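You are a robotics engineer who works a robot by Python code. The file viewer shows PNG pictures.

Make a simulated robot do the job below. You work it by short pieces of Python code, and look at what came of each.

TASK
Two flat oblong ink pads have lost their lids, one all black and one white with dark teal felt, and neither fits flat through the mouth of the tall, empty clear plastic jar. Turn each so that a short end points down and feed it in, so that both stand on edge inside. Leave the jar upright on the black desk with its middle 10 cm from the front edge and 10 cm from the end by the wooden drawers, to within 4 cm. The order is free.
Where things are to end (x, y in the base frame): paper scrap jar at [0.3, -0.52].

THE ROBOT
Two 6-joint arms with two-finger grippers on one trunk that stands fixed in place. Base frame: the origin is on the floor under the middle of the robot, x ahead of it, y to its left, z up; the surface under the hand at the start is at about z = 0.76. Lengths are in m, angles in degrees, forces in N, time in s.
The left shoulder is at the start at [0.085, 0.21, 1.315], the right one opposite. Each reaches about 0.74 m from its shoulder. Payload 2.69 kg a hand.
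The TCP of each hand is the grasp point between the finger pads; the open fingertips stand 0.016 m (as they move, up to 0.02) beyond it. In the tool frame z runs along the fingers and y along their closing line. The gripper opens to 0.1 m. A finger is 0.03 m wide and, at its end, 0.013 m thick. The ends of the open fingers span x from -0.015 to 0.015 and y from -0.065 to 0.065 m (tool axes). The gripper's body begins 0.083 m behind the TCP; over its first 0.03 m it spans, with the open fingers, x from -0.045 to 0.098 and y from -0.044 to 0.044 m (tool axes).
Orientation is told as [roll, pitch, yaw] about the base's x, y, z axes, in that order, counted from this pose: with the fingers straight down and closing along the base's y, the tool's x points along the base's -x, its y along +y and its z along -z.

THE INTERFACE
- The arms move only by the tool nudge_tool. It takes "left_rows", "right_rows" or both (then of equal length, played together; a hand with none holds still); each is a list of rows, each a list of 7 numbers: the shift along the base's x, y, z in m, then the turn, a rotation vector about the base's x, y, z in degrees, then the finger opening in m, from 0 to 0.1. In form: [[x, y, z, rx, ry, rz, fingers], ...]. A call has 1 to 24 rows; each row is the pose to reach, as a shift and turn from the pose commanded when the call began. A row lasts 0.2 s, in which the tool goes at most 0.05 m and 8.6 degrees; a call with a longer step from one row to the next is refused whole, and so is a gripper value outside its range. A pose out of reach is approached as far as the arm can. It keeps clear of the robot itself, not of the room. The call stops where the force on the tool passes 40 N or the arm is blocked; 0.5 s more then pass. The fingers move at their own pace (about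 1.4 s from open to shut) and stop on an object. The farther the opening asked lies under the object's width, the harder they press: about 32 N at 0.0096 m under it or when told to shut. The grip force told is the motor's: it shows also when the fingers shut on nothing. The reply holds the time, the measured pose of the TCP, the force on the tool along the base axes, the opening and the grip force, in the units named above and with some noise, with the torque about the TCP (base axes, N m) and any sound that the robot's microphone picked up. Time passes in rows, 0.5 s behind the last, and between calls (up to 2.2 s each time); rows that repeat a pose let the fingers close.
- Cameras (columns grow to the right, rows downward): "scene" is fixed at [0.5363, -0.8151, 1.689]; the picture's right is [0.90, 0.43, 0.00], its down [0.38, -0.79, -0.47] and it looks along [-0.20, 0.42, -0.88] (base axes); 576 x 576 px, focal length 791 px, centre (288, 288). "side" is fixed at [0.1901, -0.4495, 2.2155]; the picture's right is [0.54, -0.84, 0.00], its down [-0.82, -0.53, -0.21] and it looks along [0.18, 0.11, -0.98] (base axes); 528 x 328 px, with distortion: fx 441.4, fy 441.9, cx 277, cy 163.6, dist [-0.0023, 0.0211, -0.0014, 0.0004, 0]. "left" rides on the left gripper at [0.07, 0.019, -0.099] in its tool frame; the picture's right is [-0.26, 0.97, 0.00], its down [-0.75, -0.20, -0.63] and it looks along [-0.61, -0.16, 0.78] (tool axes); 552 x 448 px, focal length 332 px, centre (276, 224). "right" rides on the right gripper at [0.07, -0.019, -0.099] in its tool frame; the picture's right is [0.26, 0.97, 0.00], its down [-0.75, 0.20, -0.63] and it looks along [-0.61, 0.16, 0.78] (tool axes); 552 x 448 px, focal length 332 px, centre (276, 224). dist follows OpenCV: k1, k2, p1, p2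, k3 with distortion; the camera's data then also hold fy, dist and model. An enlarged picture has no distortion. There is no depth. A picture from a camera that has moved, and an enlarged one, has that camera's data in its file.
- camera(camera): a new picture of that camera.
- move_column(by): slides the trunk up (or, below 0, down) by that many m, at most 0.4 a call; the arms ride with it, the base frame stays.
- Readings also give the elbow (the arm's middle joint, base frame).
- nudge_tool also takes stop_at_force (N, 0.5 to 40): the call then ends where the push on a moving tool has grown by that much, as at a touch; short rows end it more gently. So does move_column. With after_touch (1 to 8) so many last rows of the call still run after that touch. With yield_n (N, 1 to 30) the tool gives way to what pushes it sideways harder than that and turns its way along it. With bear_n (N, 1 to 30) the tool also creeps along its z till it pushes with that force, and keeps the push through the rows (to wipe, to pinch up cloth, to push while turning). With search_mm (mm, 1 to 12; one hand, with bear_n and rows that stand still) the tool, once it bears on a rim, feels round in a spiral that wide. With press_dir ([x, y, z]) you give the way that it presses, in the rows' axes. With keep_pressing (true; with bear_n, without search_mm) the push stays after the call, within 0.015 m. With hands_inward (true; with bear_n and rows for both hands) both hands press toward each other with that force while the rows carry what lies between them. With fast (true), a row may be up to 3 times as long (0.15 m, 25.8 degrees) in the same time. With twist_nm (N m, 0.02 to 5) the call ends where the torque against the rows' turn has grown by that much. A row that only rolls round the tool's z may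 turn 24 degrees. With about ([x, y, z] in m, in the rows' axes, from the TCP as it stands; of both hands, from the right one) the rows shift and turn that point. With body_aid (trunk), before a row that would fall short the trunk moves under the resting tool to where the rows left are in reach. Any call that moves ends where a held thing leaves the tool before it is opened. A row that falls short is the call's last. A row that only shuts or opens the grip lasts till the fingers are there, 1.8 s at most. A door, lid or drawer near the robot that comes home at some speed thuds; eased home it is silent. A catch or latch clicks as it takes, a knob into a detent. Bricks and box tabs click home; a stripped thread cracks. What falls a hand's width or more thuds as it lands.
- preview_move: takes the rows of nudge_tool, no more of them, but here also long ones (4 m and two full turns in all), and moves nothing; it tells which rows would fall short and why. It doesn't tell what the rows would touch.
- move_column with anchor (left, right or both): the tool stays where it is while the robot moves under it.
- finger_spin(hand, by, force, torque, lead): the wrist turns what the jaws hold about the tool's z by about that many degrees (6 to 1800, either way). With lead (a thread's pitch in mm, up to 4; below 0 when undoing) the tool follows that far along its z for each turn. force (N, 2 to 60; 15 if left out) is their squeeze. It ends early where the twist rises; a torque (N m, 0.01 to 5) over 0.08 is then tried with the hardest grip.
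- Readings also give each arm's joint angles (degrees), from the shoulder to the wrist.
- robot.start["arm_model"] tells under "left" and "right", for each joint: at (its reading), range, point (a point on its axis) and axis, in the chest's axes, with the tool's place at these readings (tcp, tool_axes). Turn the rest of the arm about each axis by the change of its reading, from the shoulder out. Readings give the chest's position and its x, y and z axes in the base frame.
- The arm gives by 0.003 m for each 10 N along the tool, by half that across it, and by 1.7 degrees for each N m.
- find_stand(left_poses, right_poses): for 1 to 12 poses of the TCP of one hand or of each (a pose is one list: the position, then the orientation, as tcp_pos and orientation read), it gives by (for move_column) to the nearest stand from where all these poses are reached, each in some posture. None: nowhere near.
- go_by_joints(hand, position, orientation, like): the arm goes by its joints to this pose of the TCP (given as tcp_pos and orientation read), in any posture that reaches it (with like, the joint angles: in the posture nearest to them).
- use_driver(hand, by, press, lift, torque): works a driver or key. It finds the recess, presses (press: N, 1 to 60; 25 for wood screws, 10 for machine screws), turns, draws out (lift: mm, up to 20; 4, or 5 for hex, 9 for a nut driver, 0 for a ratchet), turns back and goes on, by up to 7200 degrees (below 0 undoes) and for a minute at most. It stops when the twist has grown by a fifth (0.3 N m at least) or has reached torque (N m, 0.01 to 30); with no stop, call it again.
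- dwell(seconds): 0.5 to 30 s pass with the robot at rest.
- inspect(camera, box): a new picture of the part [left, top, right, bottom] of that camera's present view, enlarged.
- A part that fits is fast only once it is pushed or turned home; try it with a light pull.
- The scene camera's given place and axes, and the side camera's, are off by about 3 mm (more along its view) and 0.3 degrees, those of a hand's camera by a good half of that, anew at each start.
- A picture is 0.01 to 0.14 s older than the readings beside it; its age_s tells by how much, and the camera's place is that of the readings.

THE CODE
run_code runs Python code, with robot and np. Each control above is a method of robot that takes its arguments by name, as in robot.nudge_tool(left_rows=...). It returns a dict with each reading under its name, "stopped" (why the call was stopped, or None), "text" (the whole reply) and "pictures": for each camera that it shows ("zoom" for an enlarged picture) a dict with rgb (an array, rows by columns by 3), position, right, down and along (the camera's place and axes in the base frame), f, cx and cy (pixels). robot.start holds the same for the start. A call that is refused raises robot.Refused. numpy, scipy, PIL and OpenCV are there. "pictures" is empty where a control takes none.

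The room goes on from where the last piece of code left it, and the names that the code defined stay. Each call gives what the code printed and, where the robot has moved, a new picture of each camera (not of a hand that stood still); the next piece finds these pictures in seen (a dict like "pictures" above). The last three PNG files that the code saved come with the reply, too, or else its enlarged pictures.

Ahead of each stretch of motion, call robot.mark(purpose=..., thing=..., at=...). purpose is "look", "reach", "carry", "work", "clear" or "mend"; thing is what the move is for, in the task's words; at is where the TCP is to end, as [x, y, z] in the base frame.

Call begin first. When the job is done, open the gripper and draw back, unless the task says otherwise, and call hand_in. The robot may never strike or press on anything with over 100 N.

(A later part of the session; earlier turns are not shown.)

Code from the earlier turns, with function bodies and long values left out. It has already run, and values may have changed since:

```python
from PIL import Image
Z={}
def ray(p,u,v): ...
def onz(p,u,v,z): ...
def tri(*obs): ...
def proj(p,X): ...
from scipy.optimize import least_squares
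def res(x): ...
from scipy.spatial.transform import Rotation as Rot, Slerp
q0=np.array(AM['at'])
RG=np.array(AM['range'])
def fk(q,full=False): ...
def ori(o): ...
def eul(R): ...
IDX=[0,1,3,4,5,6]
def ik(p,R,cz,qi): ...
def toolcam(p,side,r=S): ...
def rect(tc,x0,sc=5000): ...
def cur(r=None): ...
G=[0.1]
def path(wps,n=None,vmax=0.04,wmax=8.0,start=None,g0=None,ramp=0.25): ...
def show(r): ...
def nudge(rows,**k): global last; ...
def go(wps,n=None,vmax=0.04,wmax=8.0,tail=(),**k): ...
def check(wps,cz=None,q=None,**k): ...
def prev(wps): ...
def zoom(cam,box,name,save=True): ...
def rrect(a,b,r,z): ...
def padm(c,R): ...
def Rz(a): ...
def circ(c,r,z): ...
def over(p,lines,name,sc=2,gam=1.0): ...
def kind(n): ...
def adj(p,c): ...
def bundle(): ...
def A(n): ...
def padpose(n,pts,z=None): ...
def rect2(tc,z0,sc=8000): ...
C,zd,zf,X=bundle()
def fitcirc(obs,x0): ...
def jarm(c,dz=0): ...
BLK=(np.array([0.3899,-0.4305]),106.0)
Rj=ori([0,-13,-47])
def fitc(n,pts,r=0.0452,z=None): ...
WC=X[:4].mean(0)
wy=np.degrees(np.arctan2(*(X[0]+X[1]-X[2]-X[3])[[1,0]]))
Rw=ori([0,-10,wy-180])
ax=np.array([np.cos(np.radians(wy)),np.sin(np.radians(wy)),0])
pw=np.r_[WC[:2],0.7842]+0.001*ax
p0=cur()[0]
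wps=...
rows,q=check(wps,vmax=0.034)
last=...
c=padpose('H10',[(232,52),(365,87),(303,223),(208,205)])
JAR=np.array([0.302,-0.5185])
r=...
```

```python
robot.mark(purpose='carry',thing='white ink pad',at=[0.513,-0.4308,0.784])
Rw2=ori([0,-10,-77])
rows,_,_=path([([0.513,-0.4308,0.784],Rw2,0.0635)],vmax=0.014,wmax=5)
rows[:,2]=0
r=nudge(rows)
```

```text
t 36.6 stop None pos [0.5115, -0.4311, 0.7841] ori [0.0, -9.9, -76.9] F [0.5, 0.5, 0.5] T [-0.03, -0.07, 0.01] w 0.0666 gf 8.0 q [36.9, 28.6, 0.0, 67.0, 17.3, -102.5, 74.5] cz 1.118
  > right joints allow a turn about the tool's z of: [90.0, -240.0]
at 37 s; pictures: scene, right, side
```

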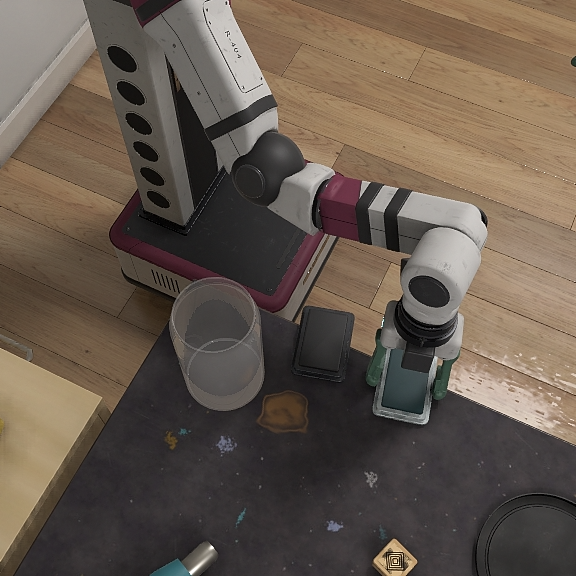

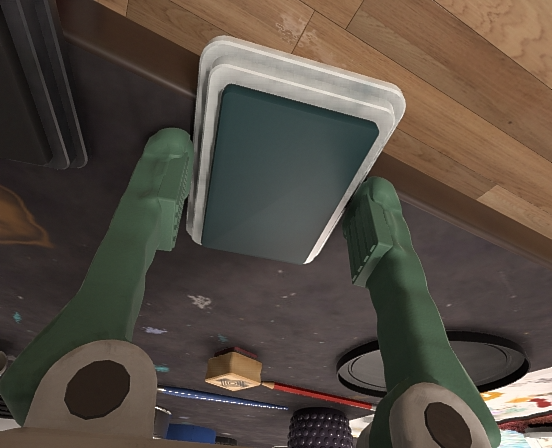

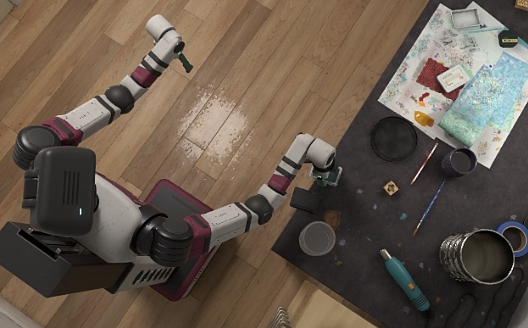

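```python
Z['H11']=seen['right']
c=padpose('H11',[(224,88),(381,126),(306,264),(201,246)]);print(c.mean(0),np.degrees(np.arctan2(*(c[1]+c[0]-c[2]-c[3])[[1,0]])))
print('edge',[onz(A('H11'),u,v,zd) for u,v in [(70,36),(180,91),(400,205),(540,280)]])
def handpts(g):
    s=np.arctan((g/2-0.028)/0.075);pts=[]
    for z,yi,yo,xw in [(0,-.009,.013,.013),(.01,-.002,.011,.01),(.02,-.001,.0095,.01),(.035,-.001,.0095,.011),(.052,-.003,.010,.012),(.066,-.003,.011,.013),(.08,-.003,.012,.015),(.09,0,.011,.015),(.095,.003,.008,.012)]:
        for y in(yi,yo):
            for x in(-xw,0,xw):
                for sg in(-1,1):pts.append([x,sg*(0.031+y*np.cos(s)+z*np.sin(s)),-0.075+z*np.cos(s)-y*np.sin(s)])
    for x in np.linspace(-.045,.098,8):
        for y in np.linspace(-.044,.044,5):
            for z in(-.083,-.113):pts.append([x,y,z])
    for x in np.linspace(-.075,.11,8):
        for y in np.linspace(-.05,.05,5):
            for z in(-.115,-.15):pts.append([x,y,z])
    for x in(-.05,0,.05):
        for y in(-.05,0,.05):
            for z in(-.18,-.21,-.25):pts.append([x,y,z])
    return np.array(pts)
def dbox(Q,c,h,R=np.eye(3)):
    d=np.abs((Q-c)@R)-h;return (np.linalg.norm(np.maximum(d,0),axis=1)+np.minimum(d.max(1),0)).min()
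def djar(Q):
    rr=np.linalg.norm(Q[:,:2]-JAR,axis=1);zs=np.linspace(.76,.933,174);rs=np.interp(zs,[.76,.912,.924,.933],[.049,.049,.044,.044])
    return np.sqrt((rr[:,None]-rs)**2+(Q[:,2,None]-zs)**2).min()-0.001
PADS={'b':BLK,'w':(c.mean(0)[:2],103.0)}
def clear(wps,held=None,cz=None,q=None,**k):
    rows,pp,rr=path(wps,**k);q=last['right_joint angles'] if q is None else q;cz=cz or last['chest position'][2]
    for p,R,row in zip(pp,rr,rows):
        q,e=ik(p,R,cz,q);hp=handpts(row[6])
        if held is not None: hp=np.vstack([hp,held])
        Q=hp@R.T+p
        d=[dbox(Q,np.array([0.9,-0.8,0.745]),np.array([0.7,0.385,0.015])),djar(Q)]+[dbox(Q,np.r_[cc,0.768],np.array([.048,.034,.008]),Rz(a)) for cc,a in PADS.values()]
        print(p.round(3),eul(R).round(0),round(row[6],3),q[IDX].round(0),round(e,4),(np.array(d)*1000).round(0))
    return rows,q
def axv(a): return np.array([np.cos(np.radians(a)),np.sin(np.radians(a)),0])
aw=axv(103);cw=np.r_[PADS['w'][0],0.768]
Rp=ori([-90,0,13]);p0,R0=cur()
sl=Slerp([0,1],Rot.from_matrix([R0,Rp]))
G[0]=0.078
wps=[(p0+0.02*aw+[0,0,0.018],sl(0.03).as_matrix(),0.078),(cw+0.085*aw+[0,0,0.05],sl(0.35).as_matrix(),0.06),(cw+0.10*aw+[0,0,0.02],sl(0.7).as_matrix(),0.045),(cw+0.088*aw,Rp,0.042)]
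rows,q=clear(wps,vmax=0.02)
print(robot.preview_move(right_rows=rows.tolist())['text'])
```

```text
[[ 0.4781 -0.4003  0.7755]
 [ 0.527  -0.3876  0.7755]
 [ 0.5471 -0.4657  0.7755]
 [ 0.4966 -0.479   0.7755]]
[ 0.5122 -0.4332  0.7755] 103.84477431563711
edge [array([ 0.4299, -0.4166,  0.7599]), array([ 0.4656, -0.4174,  0.7599]), array([ 0.5711, -0.4215,  0.7599]), array([ 0.6843, -0.4275,  0.7599])]
[ 0.511 -0.428  0.787] [ -0. -10. -77.] 0.078 [  37.   28.   68.   17. -104.   74.] 0.0 [  7. 121.  27.   7.]
[ 0.509 -0.419  0.797] [ -1. -11. -75.] 0.078 [  37.   27.   71.   15. -107.   74.] 0.0 [ 18. 122.  29.  10.]
[ 0.505 -0.404  0.805] [ -5. -14. -72.] 0.076 [  38.   24.   72.    8. -111.   71.] 0.0 [ 27. 127.  34.  10.]
[ 0.501 -0.387  0.811] [-11. -18. -65.] 0.072 [  39.   18.   71.   -3. -114.   65.] 0.0 [ 38. 134.  40.  10.]
[ 0.498 -0.371  0.815] [-18. -21. -59.] 0.068 [  40.   13.   69.  -13. -115.   59.] 0.0 [ 52. 143.  47.  15.]
[ 0.495 -0.358  0.817] [-25. -23. -52.] 0.064 [  41.    9.   67.  -23. -114.   53.] 0.0 [ 63. 153.  54.  24.]
[ 0.493 -0.35   0.818] [-33. -24. -44.] 0.06 [  41.    5.   63.  -32. -113.   48.] 0.0 [ 68. 159.  59.  30.]
[ 0.492 -0.345  0.815] [-40. -24. -36.] 0.057 [  40.    3.   59.  -40. -110.   44.] 0.0 [ 70. 162.  62.  32.]
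[ 0.491 -0.341  0.808] [-48. -24. -29.] 0.053 [  39.    0.   54.  -47. -106.   42.] 0.0 [ 70. 166.  63.  34.]
[ 0.49  -0.338  0.8  ] [-56. -22. -21.] 0.05 [  38.   -2.   49.  -54. -103.   40.] 0.0 [ 69. 170.  63.  36.]
[ 0.49  -0.336  0.792] [-63. -20. -14.] 0.047 [ 37.  -3.  44. -61. -99.  40.] 0.0 [ 69. 174.  63.  37.]
[ 0.49  -0.336  0.786] [-69. -17.  -8.] 0.045 [ 36.  -4.  39. -67. -97.  39.] 0.0 [ 67. 177.  65.  36.]
[ 0.49  -0.337  0.781] [-76. -13.  -1.] 0.044 [ 35.  -4.  34. -74. -94.  38.] 0.0 [ 65. 179.  67.  34.]
[ 0.491 -0.34   0.776] [-81.  -9.   4.] 0.043 [ 34.  -4.  30. -80. -91.  37.] 0.0 [ 59. 182.  69.  32.]
[ 0.491 -0.343  0.771] [-86.  -4.   9.] 0.043 [ 32.  -3.  27. -86. -89.  37.] 0.0 [ 52. 184.  71.  29.]
[ 0.492 -0.346  0.769] [-89.  -1.  12.] 0.042 [ 31.  -3.  25. -90. -88.  36.] 0.0 [ 47. 185.  73.  27.]
[ 0.492 -0.347  0.768] [-90.   0.  13.] 0.042 [ 31.  -2.  25. -92. -87.  36.] 0.0 [ 45. 185.  73.  26.]
every row is in reach
at 37 s; pictures: scene, side
```

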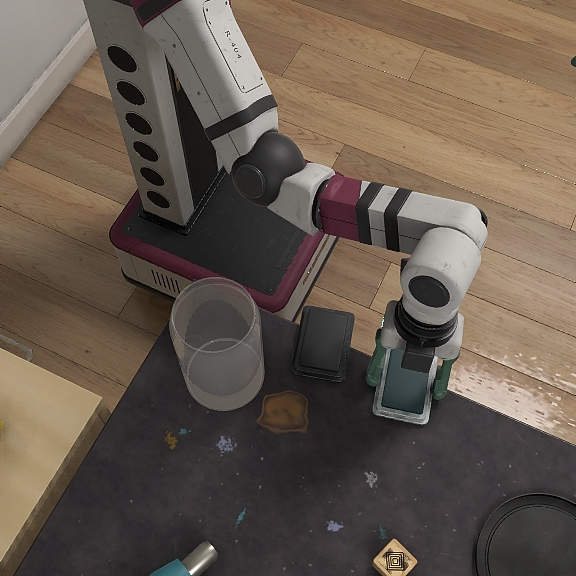

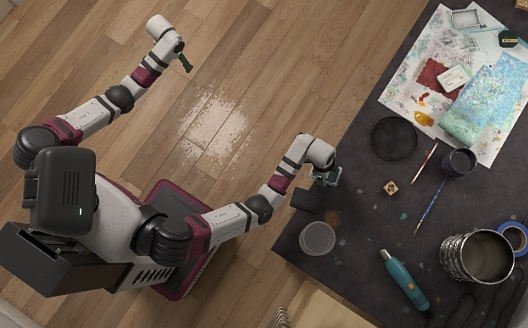

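```python
wps=[(p0+0.018*aw+[0,0,0.02],ori([0,-17,-77]),0.078),(cw+0.08*aw+[0,0,0.048],ori([-30,-31,-49]),0.06),(cw+0.098*aw+[0,0,0.02],ori([-66,-20,-12]),0.045),(cw+0.088*aw,Rp,0.042)]
rows,q=clear(wps,vmax=0.02)
rows=np.vstack([[0,0,0,0,0,0,0.078],rows])
t=robot.preview_move(right_rows=rows.tolist())['text'];print(t)
if t.startswith('every'):
    robot.mark(purpose='reach',thing='white ink pad',at=(cw+0.046*aw).round(4).tolist())
    r=nudge(rows)
```

```text
[ 0.511 -0.428  0.788] [ -0. -11. -77.] 0.078 [  36.   28.   69.   16. -104.   75.] 0.0 [  7. 121.  27.   7.]
[ 0.509 -0.42   0.799] [ -0. -14. -77.] 0.078 [  35.   26.   74.   11. -106.   76.] 0.0 [ 18. 122.  30.  11.]
[ 0.506 -0.406  0.807] [ -3. -19. -74.] 0.076 [  36.   22.   76.    1. -109.   73.] 0.0 [ 28. 126.  34.  12.]
[ 0.502 -0.389  0.811] [-10. -24. -68.] 0.071 [  37.   16.   74.  -10. -111.   67.] 0.0 [ 38. 133.  40.   9.]
[ 0.498 -0.373  0.814] [-17. -27. -61.] 0.067 [  38.   11.   71.  -21. -112.   62.] 0.0 [ 49. 143.  46.  14.]
[ 0.495 -0.36   0.816] [-25. -30. -54.] 0.063 [  38.    7.   67.  -30. -111.   57.] 0.0 [ 58. 152.  52.  20.]
[ 0.494 -0.353  0.816] [-33. -31. -45.] 0.059 [  39.    4.   63.  -38. -109.   53.] 0.0 [ 63. 158.  56.  24.]
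[ 0.492 -0.347  0.812] [-42. -30. -37.] 0.056 [  39.    1.   58.  -45. -107.   49.] 0.0 [ 65. 162.  59.  27.]
[ 0.491 -0.343  0.805] [-50. -28. -29.] 0.052 [  38.   -0.   53.  -50. -104.   46.] 0.0 [ 66. 166.  60.  30.]
[ 0.491 -0.34   0.797] [-57. -25. -21.] 0.049 [  38.   -2.   47.  -56. -101.   44.] 0.0 [ 66. 170.  61.  33.]
[ 0.49  -0.338  0.79 ] [-64. -22. -14.] 0.046 [ 38.  -3.  41. -61. -99.  42.] 0.0 [ 66. 173.  62.  34.]
[ 0.49  -0.338  0.785] [-70. -18.  -8.] 0.045 [ 37.  -4.  37. -67. -96.  41.] 0.0 [ 65. 176.  64.  33.]
[ 0.49  -0.339  0.78 ] [-76. -14.  -2.] 0.044 [ 35.  -4.  33. -74. -94.  40.] 0.0 [ 63. 178.  66.  32.]
[ 0.491 -0.341  0.775] [-82.  -9.   4.] 0.043 [ 34.  -4.  29. -80. -91.  39.] 0.0 [ 58. 181.  69.  31.]
[ 0.492 -0.344  0.771] [-86.  -4.   9.] 0.043 [ 32.  -3.  26. -87. -89.  37.] 0.0 [ 51. 184.  71.  28.]
[ 0.492 -0.346  0.769] [-89.  -1.  12.] 0.042 [ 31.  -3.  25. -90. -88.  36.] 0.0 [ 47. 185.  73.  27.]
[ 0.492 -0.347  0.768] [-90.   0.  13.] 0.042 [ 31.  -2.  25. -92. -87.  36.] 0.0 [ 45. 185.  73.  26.]
every row is in reach
t 40.9 stop None pos [0.4933, -0.3476, 0.7675] ori [-90.2, 0.2, 13.1] F [0.2, 0.0, -0.1] T [-0.01, 0.0, -0.03] w 0.0431 gf 0.0 q [31.4, -2.3, 0.0, 23.1, -91.7, -87.5, 37.0] cz 1.1179
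  > right joints allow a turn about the tool's z of: [130.0, -210.0]
at 41 s; pictures: scene, right, side
```

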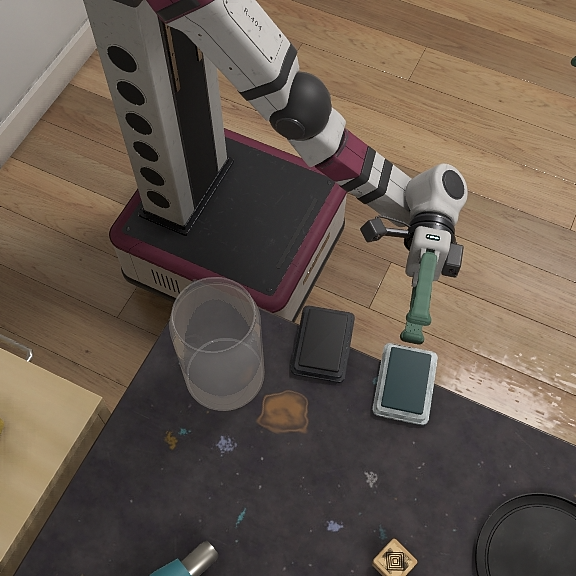

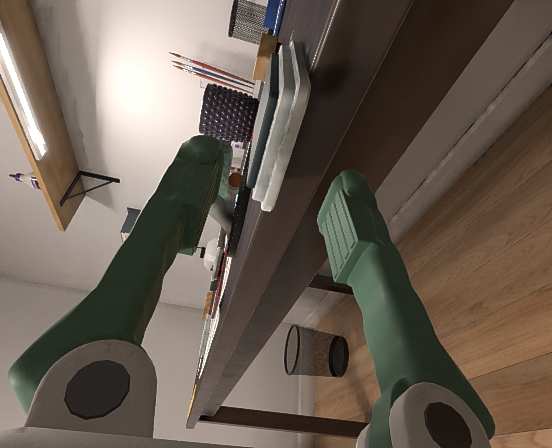

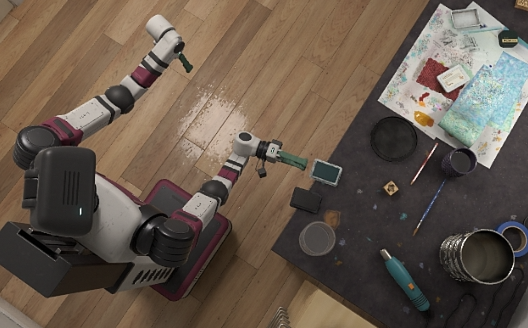

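```python
zoom('right',[170,30,400,220],'r_w5',False);zoom('scene',[345,295,475,425],'s_w5',False)
m=padm(np.r_[cw[:2],0.76],Rz(103.5))
over(A('r_w5'),[],'a',gam=0.7);over(A('r_w5'),m+[np.array([[0.42,-0.416,0.76],[0.7,-0.416,0.76]])],'b',gam=0.7)
p0,R0=cur()
over(A('s_w5'),m+[np.array([[-.015,-.03,.02],[.015,-.03,.02],[.015,.03,.02],[-.015,.03,.02],[-.015,-.03,.02]])@R0.T+p0],'c')
```

```text
at 41 s; pictures: a.png, b.png, c.png
```

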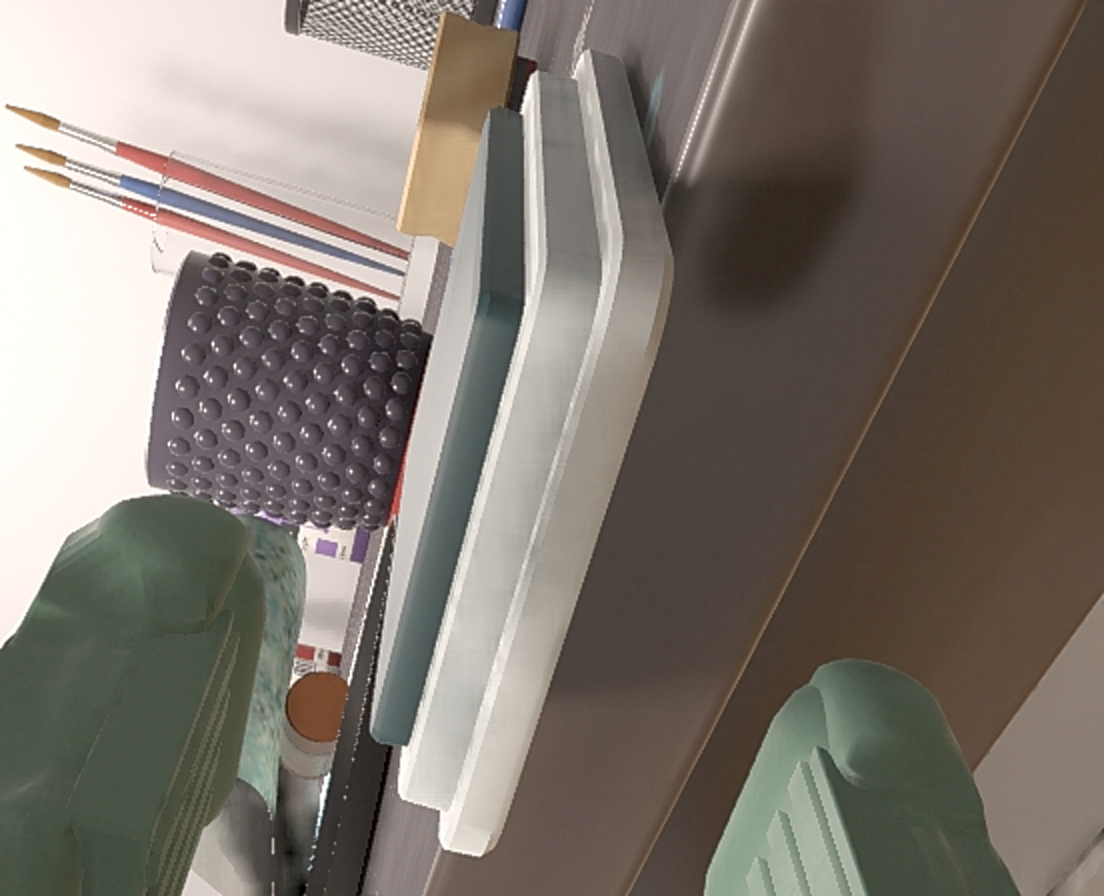

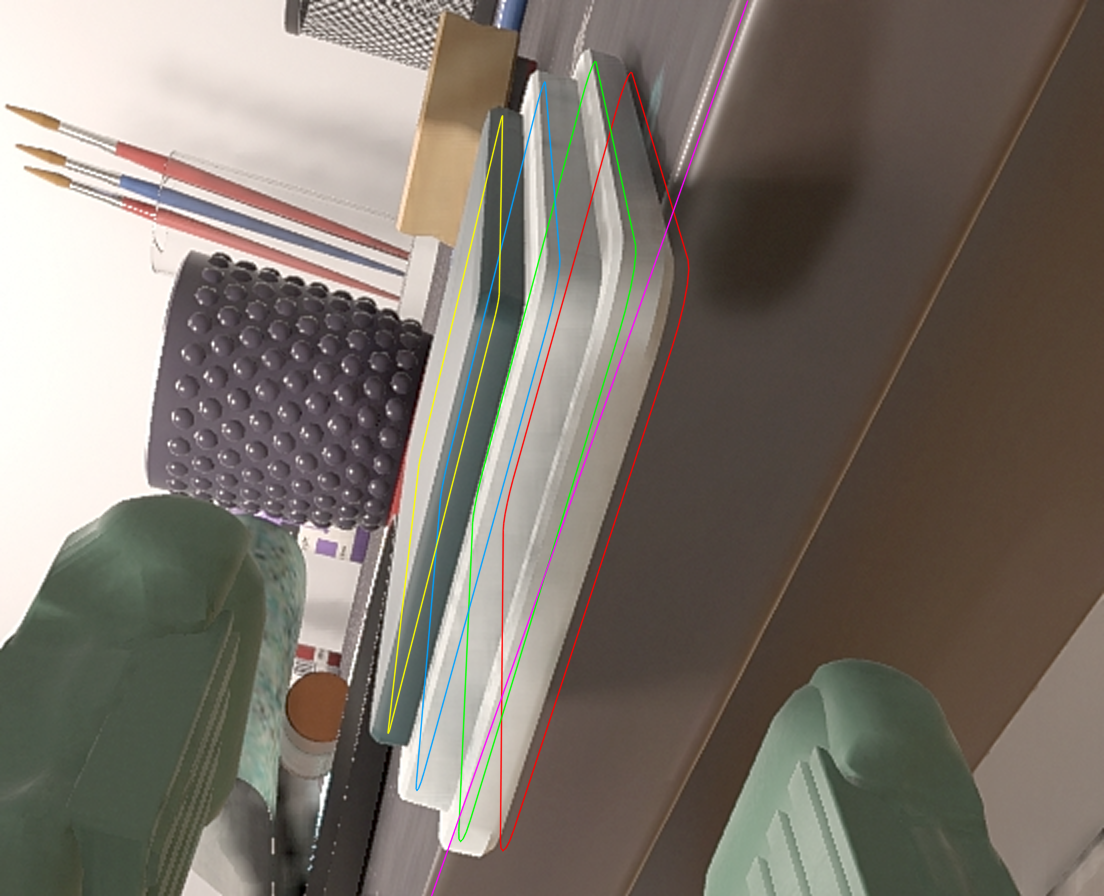

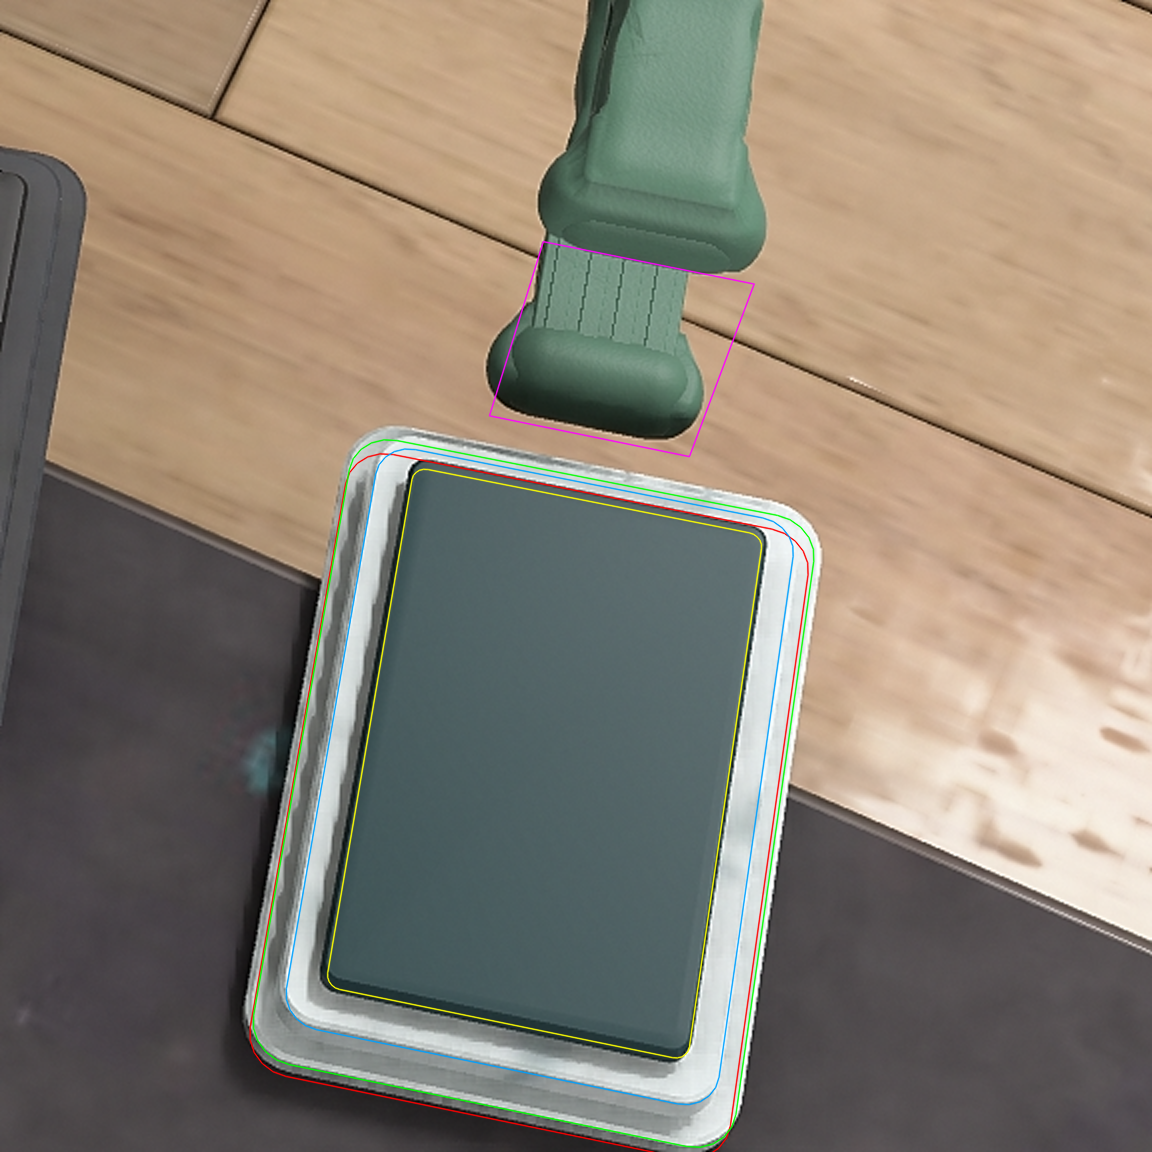

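```python
aw=axv(103.5);cw=np.array([0.512,-0.4326,0.7685]);Rp=ori([-90,0,13.5])
r=go([(cw+0.0457*aw,Rp,0.034)],n=5,stop_at_force=4)
if not r['stopped']:
    r=nudge(np.array([[0,0,0,0,0,0,0.010]]))
```

```text
t 43.0 stop None pos [0.502, -0.3876, 0.7681] ori [-90.2, -0.4, 13.4] F [0.2, -0.2, 0.2] T [0.02, 0.03, 0.03] w 0.0351 gf 0.1 q [31.6, 2.3, 0.0, 22.5, -90.1, -82.8, 38.0] cz 1.1179
  > right joints allow a turn about the tool's z of: [130.0, -210.0]
t 44.2 stop None pos [0.5023, -0.3876, 0.7681] ori [-90.2, -0.4, 13.4] F [-0.2, 0.4, 0.1] T [0.05, 0.03, -0.02] w 0.0169 gf 16.4 q [31.7, 2.4, 0.0, 22.3, -90.1, -82.8, 38.0] cz 1.118
  > right joints allow a turn about the tool's z of: [130.0, -210.0]
at 44 s; pictures: scene, right, side
```

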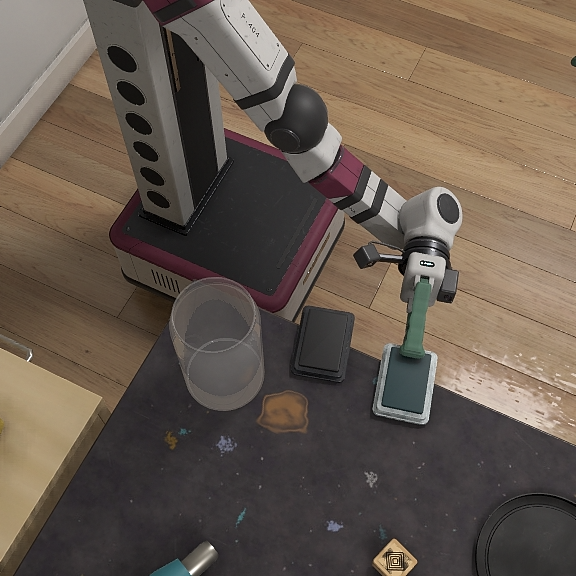

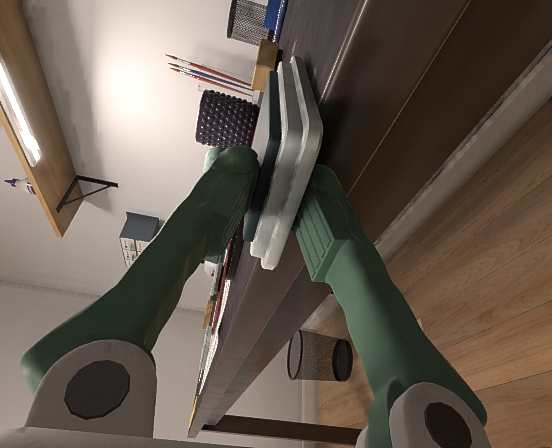

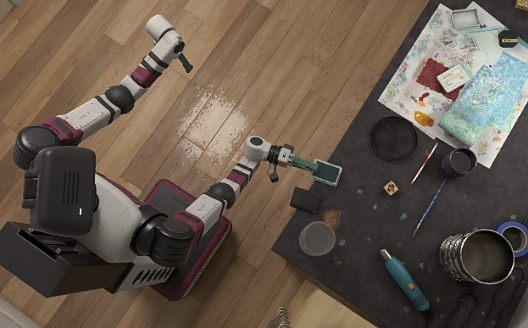

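```python
robot.mark(purpose='carry',thing='white ink pad',at=[0.302,-0.5185,0.877])
r=nudge(np.array([[0,0,0.004,0,0,0,0.005],[0.001,-0.003,0.014,0,0,0,0.005],[0.001,-0.003,0.02,0,0,0,0.005]]))
if not r['stopped'] and r['right_gripper_width']>0.013:
    last=robot.move_column(by=0.21);show(last)
```

```text
t 45.3 stop None pos [0.501, -0.3913, 0.7875] ori [-90.1, -0.4, 13.5] F [-0.3, 0.1, 0.0] T [0.05, 0.03, -0.04] w 0.0165 gf 31.9 q [28.2, 2.5, 0.0, 34.1, -89.7, -82.2, 29.6] cz 1.1179
  > right joints allow a turn about the tool's z of: [140.0, -200.0]
t 48.4 stop None pos [0.5023, -0.3898, 0.9965] ori [-90.0, -0.2, 13.5] F [-0.5, -0.3, -0.3] T [0.01, -0.02, 0.0] w 0.0165 gf 32.5 q [28.4, 2.6, 0.0, 33.5, -89.6, -82.2, 30.0] cz 1.327
at 48 s; pictures: scene, right, left, side
```

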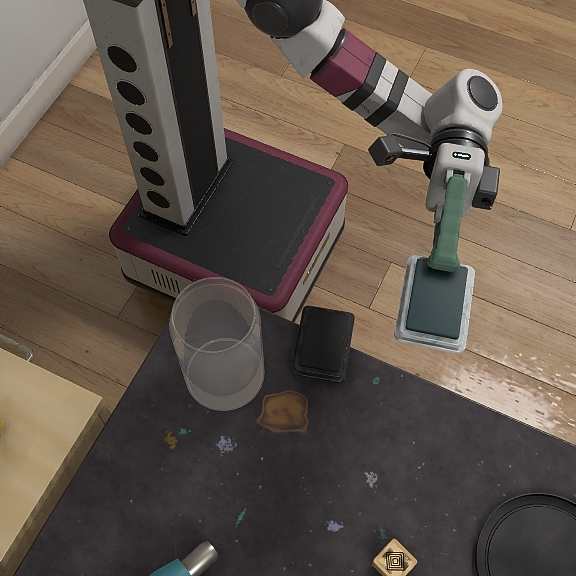

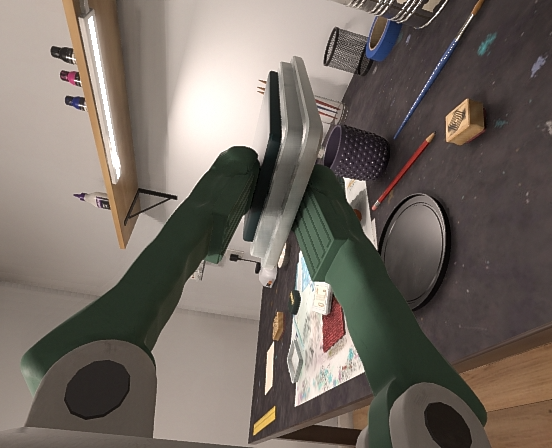

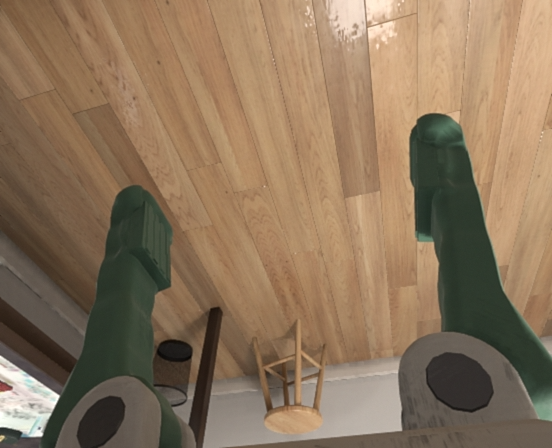

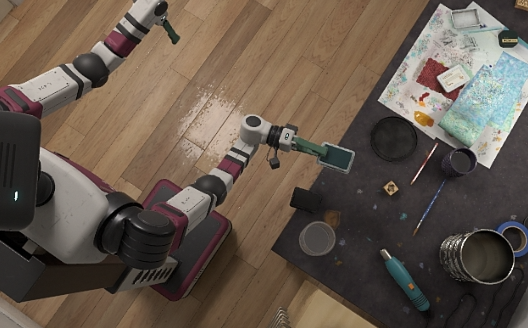

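```python
HELD=np.array([[x,y,z] for x in np.linspace(-.0343,.0343,5) for y in(-.0082,.0082) for z in np.linspace(-.003,.0945,12)])
Rf=ori([0,0,-65]);p0,R0=cur()
wps=[(np.r_[JAR,1.045],Rf,0.005)]
rows,q=clear(wps,held=HELD,wmax=7.5)
t=robot.preview_move(right_rows=rows.tolist())['text'];print(t)
Image.fromarray(rect(adj(toolcam(seen['right'],'right',last),C[2]),0.010)).save('fr.png')
if t.startswith('every'):
    r=nudge(rows)
```

```text
[ 0.5   -0.392  0.997] [-89.  -1.  13.] 0.005 [ 28.   2.  35. -88. -82.  29.] 0.0 [210. 151. 183. 191.]
[ 0.491 -0.397  0.999] [-86.  -3.  10.] 0.005 [ 27.   2.  41. -84. -83.  27.] 0.0 [214. 138. 187. 196.]
[ 0.478 -0.406  1.002] [-80.  -7.   5.] 0.005 [ 25.   3.  49. -77. -86.  23.] 0.0 [214. 117. 194. 202.]
[ 0.464 -0.414  1.006] [-74. -10.   0.] 0.005 [ 24.   4.  57. -70. -89.  21.] 0.0 [207.  97. 194. 198.]
[ 0.45  -0.423  1.009] [-68. -13.  -5.] 0.005 [ 23.   5.  64. -63. -93.  19.] 0.0 [200.  77. 187. 196.]
[ 0.436 -0.432  1.012] [-62. -15. -11.] 0.005 [ 22.   7.  71. -55. -97.  18.] 0.0 [194.  59. 180. 196.]
[ 0.423 -0.441  1.016] [-55. -16. -17.] 0.005 [  22.   10.   77.  -47. -103.   18.] 0.0 [188.  43. 174. 197.]
[ 0.409 -0.45   1.019] [-48. -17. -23.] 0.005 [  21.   14.   84.  -38. -109.   19.] 0.0 [183.  28. 168. 199.]
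[ 0.395 -0.459  1.022] [-42. -17. -29.] 0.005 [  20.   18.   89.  -28. -115.   23.] 0.0 [180.  15. 165. 203.]
[ 0.382 -0.467  1.026] [-35. -16. -35.] 0.005 [  17.   22.   94.  -19. -115.   29.] 0.0164 [177.   5. 164. 207.]
[ 0.368 -0.476  1.029] [-28. -15. -41.] 0.005 [  13.   29.  100.   -6. -115.   37.] 0.0304 [176.   4. 164. 213.]
[ 0.354 -0.485  1.032] [-22. -13. -47.] 0.005 [   5.   48.  111.   30. -115.   58.] 0.0289 [176.   9. 167. 219.]
[ 0.34  -0.494  1.036] [-15. -10. -52.] 0.005 [   4.   55.  113.   44. -115.   68.] 0.0099 [178.  13. 171. 226.]
[ 0.327 -0.503  1.039] [-10.  -7. -57.] 0.005 [  -0.   65.  113.   57. -107.   76.] 0.0 [181.  14. 176. 233.]
[ 0.313 -0.511  1.042] [ -4.  -3. -62.] 0.005 [ -9.  78. 113.  72. -90.  81.] 0.0 [186.  16. 182. 241.]
[ 0.305 -0.517  1.044] [ -1.  -1. -64.] 0.005 [-16.  86. 111.  80. -78.  81.] 0.0 [189.  18. 186. 246.]
[ 0.302 -0.518  1.045] [  0.   0. -65.] 0.005 [-18.  89. 111.  83. -74.  81.] 0.0 [190.  19. 187. 248.]
right hand would fall short: row 10, 11, 12, 13, 14, 15, 16, 17 (row 10: joint 5 at its end (1 is at the shoulder); short by 0.015 m and 7.0 degrees; another posture of the arm reaches the last pose; with body_aid the robot looks for a place from which the rows are in reach)
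at 48 s; pictures: scene, side, fr.png
```

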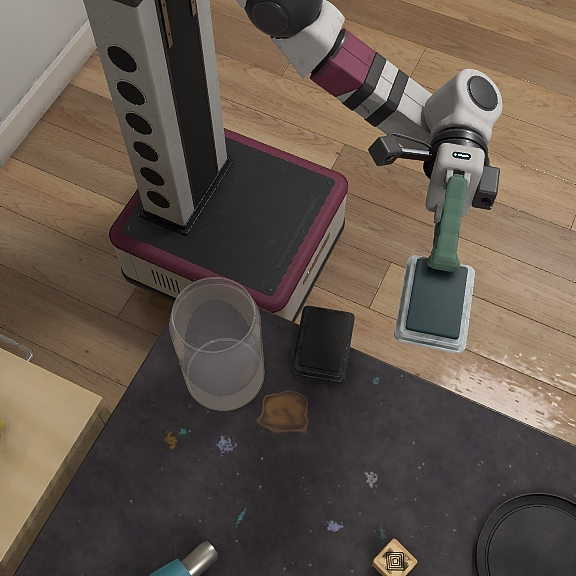

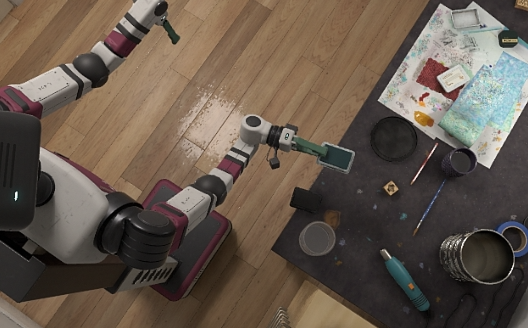

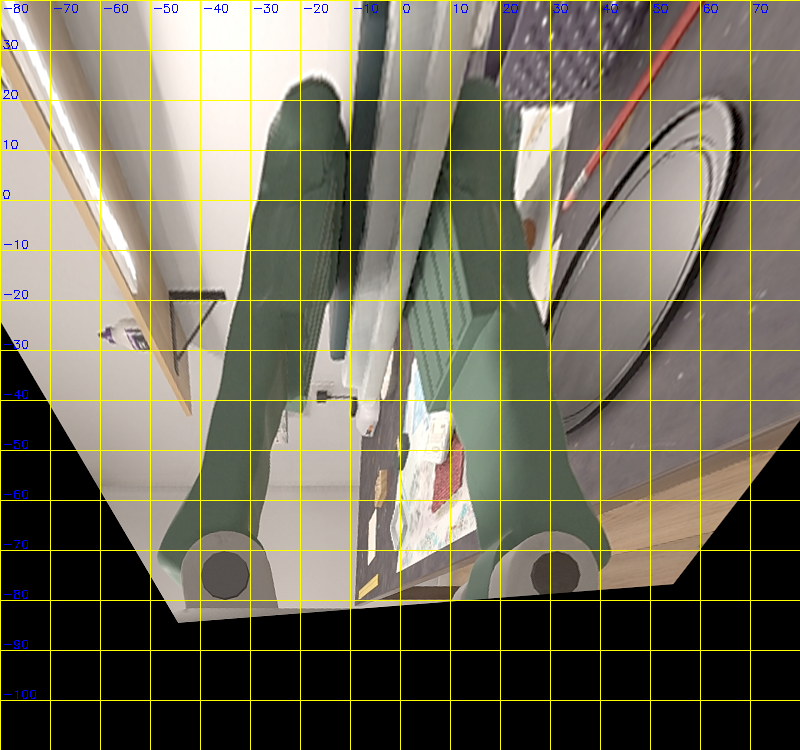

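```python
from scipy.optimize import minimize
def plan(pg,Rg,g0,g1,held=None,N=20,qg=None,margin=0.016,obst=None):
    """smooth joint-space curve, bent to keep the tool path short and clear; returned as tool rows"""
    p0,R0=cur();cz=last['chest position'][2];off=np.array([0.0003,0.0005,cz])
    qa,_=ik(p0,R0,cz,last['right_joint angles']);qb,e=ik(pg,Rg,cz,q0 if qg is None else qg);print(qa.round(),qb.round(),e)
    hp=handpts(max(g0,g1,0.0165))[::1]
    if held is not None:hp=np.vstack([hp[::3],held])
    def qs(x,t):
        q=qa+np.outer(t,qb-qa);q[:,IDX]+=np.outer(np.sin(np.pi*t),x[:6])+np.outer(np.sin(2*np.pi*t),x[6:]);return q
    def poses(q):
        o=[fk(k) for k in q];return np.array([a for a,b in o])+off,np.array([b for a,b in o])
    def f(x):
        q=qs(x,np.linspace(0,1,13));pp,rr=poses(q);ra=Rot.from_matrix(rr)
        r=list(np.diff(pp,axis=0).ravel()/0.02)+list((ra[1:]*ra[:-1].inv()).as_rotvec(degrees=True).ravel()/8)+list(np.diff(q,axis=0).ravel()/30)
        r+=list((np.maximum(0,q[1:-1,IDX]-RG[IDX,1]+6)+np.maximum(0,RG[IDX,0]+6-q[1:-1,IDX])).ravel())
        for p,R in zip(pp[1:-1],rr[1:-1]):
            Q=hp@R.T+p;d=djar(Q) if obst is None else obst(Q);r.append(max(0,margin-d)/0.002)
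        return np.array(r)
    o=least_squares(f,np.zeros(12),diff_step=None,x_scale=10,max_nfev=25)
    while True:
        k=np.arange(N)+.5;v=np.minimum(1,np.minimum(k,N-k)/2.5);t=np.cumsum(v)/v.sum()
        q=qs(o.x,t);pp,rr=poses(q);ra=Rot.from_matrix(np.r_[[R0],rr])
        if np.degrees((ra[1:]*ra[:-1].inv()).magnitude()).max()<8.4 and np.linalg.norm(np.diff(np.vstack([p0,pp]),axis=0),axis=1).max()<0.048:break
        N+=1
    for p,R,k in zip(pp,rr,q):print(p.round(3),eul(R).round(),k[IDX].round(),round(1000*(djar if obst is None else obst)(hp@R.T+p)))
    return np.c_[pp-p0,(ra[1:]*ra[0].inv()).as_rotvec(degrees=True),g0+(g1-g0)*t]
rows=plan(np.r_[JAR,1.045],Rf,0.005,0.005,HELD,N=18,qg=[-18,89,0,111,83,-74,81],margin=0.02)
print(robot.preview_move(right_rows=rows.tolist())['text'])
```

```text
[ 28.   3.   0.  33. -90. -82.  30.] [-18.  89.   0. 111.  83. -74.  81.] 2.1535246790198718e-15
[ 0.501 -0.394  0.997] [-89.  -1.  13.] [ 28.   3.  34. -88. -82.  30.] 152
[ 0.497 -0.405  0.997] [-87.  -5.  11.] [ 28.   4.  38. -85. -82.  30.] 144
[ 0.491 -0.423  0.997] [-82. -11.   8.] [ 26.   5.  43. -78. -81.  31.] 131
[ 0.485 -0.441  0.996] [-77. -16.   4.] [ 25.   7.  49. -72. -81.  32.] 121
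[ 0.478 -0.46   0.995] [-72. -22.  -0.] [ 24.  10.  54. -64. -81.  33.] 110
[ 0.471 -0.48   0.994] [-66. -27.  -5.] [ 23.  12.  59. -56. -81.  35.] 101
[ 0.463 -0.501  0.993] [-59. -32. -11.] [ 21.  16.  64. -48. -81.  37.] 92
[ 0.456 -0.523  0.993] [-51. -35. -17.] [ 19.  20.  69. -39. -81.  39.] 79
[ 0.448 -0.544  0.995] [-42. -38. -25.] [ 17.  25.  74. -29. -82.  41.] 70
[ 0.441 -0.562  1.   ] [-33. -40. -32.] [ 15.  30.  78. -18. -82.  44.] 69
[ 0.434 -0.578  1.006] [-24. -40. -39.] [ 13.  36.  83.  -8. -83.  47.] 75
[ 0.426 -0.589  1.014] [-17. -38. -44.] [ 10.  42.  87.   3. -83.  51.] 87
[ 0.418 -0.595  1.023] [-11. -36. -48.] [  8.  48.  90.  14. -83.  54.] 92
[ 0.408 -0.597  1.031] [ -6. -33. -51.] [  5.  54.  94.  24. -84.  57.] 89
[ 0.397 -0.594  1.038] [ -3. -29. -54.] [  2.  60.  97.  34. -83.  61.] 81
[ 0.386 -0.587  1.044] [ -1. -25. -55.] [ -1.  65.  99.  43. -83.  64.] 68
[ 0.373 -0.579  1.047] [  1. -20. -56.] [ -4.  70. 102.  51. -82.  67.] 49
[ 0.359 -0.568  1.049] [  1. -16. -58.] [ -7.  75. 104.  59. -81.  71.] 27
[ 0.344 -0.556  1.049] [  1. -12. -59.] [-10.  79. 106.  66. -79.  73.] 15
[ 0.33  -0.543  1.048] [  1.  -8. -61.] [-13.  82. 108.  72. -78.  76.] 19
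[ 0.314 -0.53   1.046] [  1.  -3. -63.] [-16.  86. 109.  79. -76.  79.] 19
[ 0.305 -0.521  1.045] [  0.  -1. -64.] [-17.  88. 110.  82. -74.  81.] 18
[ 0.302 -0.518  1.045] [ -0.   0. -65.] [-18.  89. 111.  83. -74.  81.] 19
every row is in reach
at 48 s; pictures: scene, side
```

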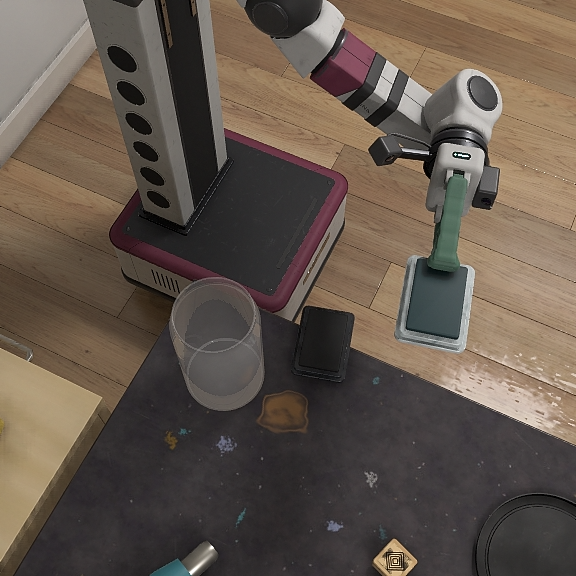

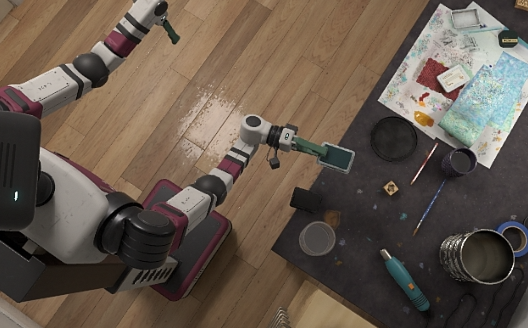

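```python
def plan(pg,Rg,g0,g1,held=None,N=16,qg=None,margin=0.016,obst=None,x0=None,dq=9):
    p0,R0=cur();cz=last['chest position'][2];off=np.array([0.0003,0.0005,cz])
    qa,_=ik(p0,R0,cz,last['right_joint angles']);qb,e=ik(pg,Rg,cz,q0 if qg is None else qg);print(qa.round(),qb.round(),e)
    hp=handpts(max(g0,g1,0.0165))
    if held is not None:hp=np.vstack([hp[::3],held])
    ob=obst or djar2
    def qs(x,t):
        q=qa+np.outer(t,qb-qa);q[:,IDX]+=np.outer(np.sin(np.pi*t),x[:6])+np.outer(np.sin(2*np.pi*t),x[6:]);return q
    def poses(q):
        o=[fk(k) for k in q];return np.array([a for a,b in o])+off,np.array([b for a,b in o])
    def f(x):
        q=qs(x-100,np.linspace(0,1,17));pp,rr=poses(q);ra=Rot.from_matrix(rr)
        r=list(np.diff(pp,axis=0).ravel()/0.012)+list((ra[1:]*ra[:-1].inv()).as_rotvec(degrees=True).ravel()/8)+list(np.diff(q,axis=0).ravel()/30)
        r+=list(0.2*(np.maximum(0,q[1:-1,IDX]-RG[IDX,1]+dq)+np.maximum(0,RG[IDX,0]+dq-q[1:-1,IDX])).ravel())
        for p,R in zip(pp[1:-1],rr[1:-1]): r.append(max(0,margin-ob(hp@R.T+p))/0.006)
        return np.array(r)
    o=least_squares(f,100+(np.r_[0,0,0,0,-20,0,np.zeros(6)] if x0 is None else x0),diff_step=1e-4,max_nfev=25);x=o.x-100;print(x.round(1),o.cost)
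    tt=np.linspace(0,1,121);q=qs(x,tt);pp,rr=poses(q);ra=Rot.from_matrix(rr)
    ds=np.max([np.degrees((ra[1:]*ra[:-1].inv()).magnitude())/8,np.linalg.norm(np.diff(pp,axis=0),axis=1)/0.04,np.abs(np.diff(q,axis=0)).max(1)/13],0);s=np.r_[0,np.cumsum(ds)]/ds.sum()
    while True:
        k=np.arange(N)+.5;v=np.minimum(1,np.minimum(k,N-k)/2.5);t=np.interp(np.cumsum(v)/v.sum(),s,tt)
        q=qs(x,t);pp,rr=poses(q);ra=Rot.from_matrix(np.r_[[R0],rr])
        if np.degrees((ra[1:]*ra[:-1].inv()).magnitude()).max()<8.4 and np.linalg.norm(np.diff(np.vstack([p0,pp]),axis=0),axis=1).max()<0.048:break
        N+=1
    for p,R,k in zip(pp,rr,q):print(p.round(3),eul(R).round(),k[IDX].round(),round(1000*ob(hp@R.T+p)))
    return np.c_[pp-p0,(ra[1:]*ra[0].inv()).as_rotvec(degrees=True),g0+(g1-g0)*t]
def djar2(Q):
    d=np.c_[np.linalg.norm(Q[:,:2]-JAR,axis=1)-0.05,Q[:,2]-0.933];return (np.linalg.norm(np.maximum(d,0),axis=1)+np.minimum(d.max(1),0)).min()
rows=plan(np.r_[JAR,1.045],Rf,0.005,0.005,HELD,qg=[-18,89,0,111,83,-74,81],margin=0.02)
print(len(rows),robot.preview_move(right_rows=rows.tolist())['text'])
```

```text
[ 28.   3.   0.  33. -90. -82.  30.] [-18.  89.   0. 111.  83. -74.  81.] 2.1535246790198718e-15
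[  5.3 -15.4  35.8   0.6 -25.2 -26.1  -3.3  -6.6   1.5  -8.1  10.1 -12.4] 25.594813185871665
[ 0.5   -0.392  0.998] [-89.  -1.  13.] [ 28.   2.  36. -88. -82.  29.] 147
[ 0.492 -0.397  1.001] [-85.  -3.  11.] [ 26.   2.  43. -83. -83.  25.] 135
[ 0.479 -0.405  1.005] [-78.  -7.   8.] [ 23.   3.  55. -76. -83.  19.] 117
[ 0.466 -0.415  1.008] [-71. -10.   5.] [ 21.   3.  65. -68. -85.  15.] 101
[ 0.455 -0.425  1.011] [-65. -15.   2.] [ 18.   5.  74. -60. -86.  12.] 88
[ 0.446 -0.435  1.013] [-58. -19.  -1.] [ 17.   8.  82. -51. -89.  12.] 78
[ 0.439 -0.445  1.015] [-50. -23.  -5.] [ 15.  11.  89. -42. -92.  13.] 72
[ 0.434 -0.455  1.018] [-43. -26. -10.] [ 14.  15.  96. -32. -95.  16.] 68
[ 0.429 -0.463  1.023] [-34. -28. -15.] [ 12.  21. 101. -20. -98.  20.] 66
[ 0.423 -0.472  1.029] [-26. -29. -21.] [  11.   28.  106.   -7. -102.   27.] 62
[ 0.414 -0.48   1.036] [-19. -27. -26.] [   9.   35.  110.    6. -105.   34.] 54
[ 0.401 -0.488  1.043] [-15. -24. -31.] [   8.   43.  113.   19. -107.   43.] 40
[ 0.383 -0.497  1.049] [-12. -20. -35.] [   5.   51.  115.   32. -107.   51.] 23
[ 0.362 -0.505  1.052] [-10. -15. -40.] [   2.   60.  115.   45. -105.   60.] 19
[ 0.339 -0.512  1.052] [ -8. -10. -46.] [  -3.   69.  115.   57. -100.   68.] 19
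[ 0.321 -0.516  1.049] [ -5.  -6. -53.] [ -8.  77. 114.  68. -91.  74.] 18
[ 0.308 -0.517  1.046] [ -2.  -2. -59.] [-14.  84. 112.  77. -82.  78.] 17
[ 0.303 -0.518  1.045] [ -1.  -1. -64.] [-17.  88. 111.  82. -76.  80.] 17
[ 0.302 -0.518  1.045] [ -0.   0. -65.] [-18.  89. 111.  83. -74.  81.] 17
19 every row is in reach
at 48 s; pictures: scene, side
```

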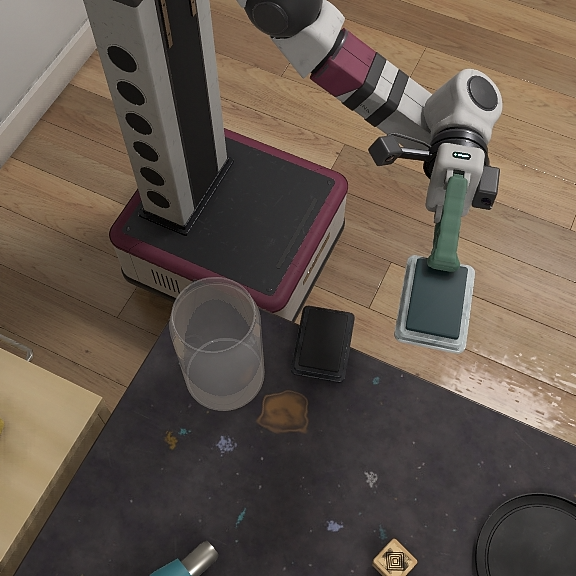

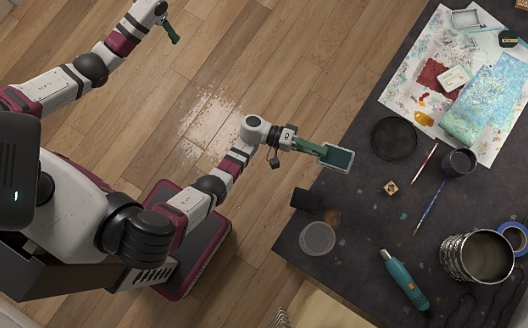

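```python
r=nudge(rows)
```

```text
t 52.5 stop None pos [0.3015, -0.5192, 1.0467] ori [0.1, 0.2, -64.9] F [-0.1, 0.4, 0.4] T [-0.03, 0.02, -0.02] w 0.0165 gf 31.6 q [-18.6, 89.3, 0.0, 110.8, 83.8, -73.4, 81.1] cz 1.327
  > right joints allow a turn about the tool's z of: [90.0, -250.0]
at 53 s; pictures: scene, right, side
```

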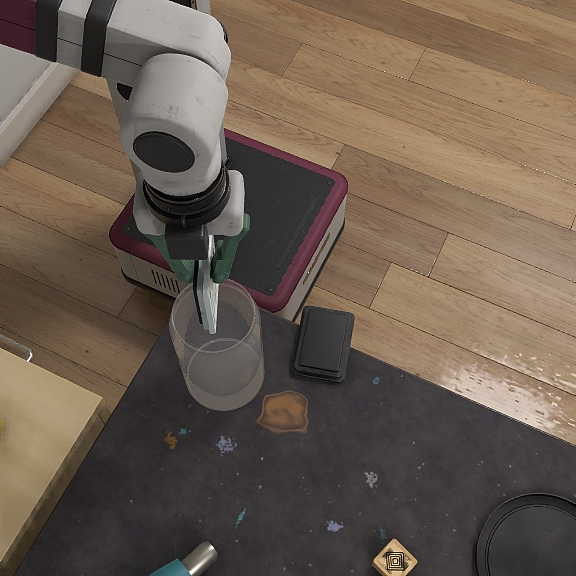

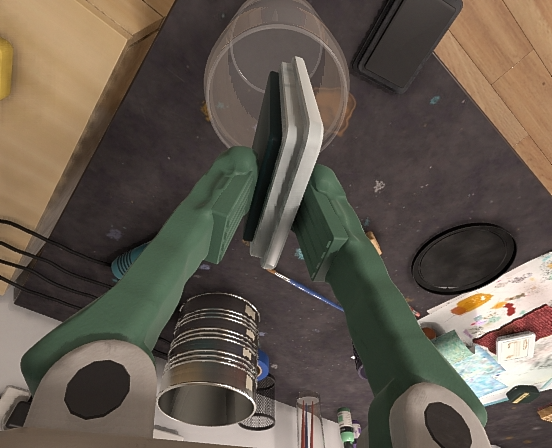

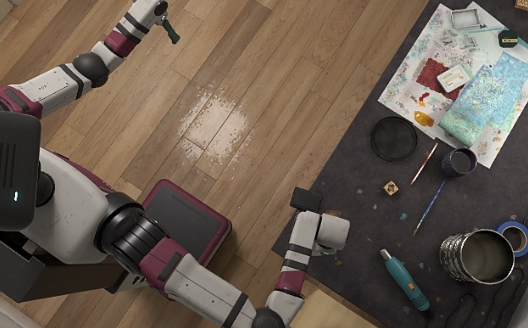

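```python
def padm(c,R):
    return [l@R.T+c for l in [rrect(.0975,.0685,.006,0),rrect(.0975,.0685,.006,.005),rrect(.090,.061,.005,.0115),rrect(.080,.0505,.002,.016)]]
RPT=np.array([[0,1,0],[0,0,-1],[-1,0,0.]])
def heldm(dz=0.0457):
    p,R=cur();return padm(p+R@np.array([0,0.0082,dz]),R@RPT)
zoom('right',[170,0,390,180],'r_f1',False);zoom('scene',[135,205,285,365],'s_f1',False)
over(A('r_f1'),jarm(JAR)[:2]+heldm(),'a');over(A('s_f1'),jarm(JAR)[:2]+heldm(),'b')
```

```text
at 53 s; pictures: a.png, b.png
```

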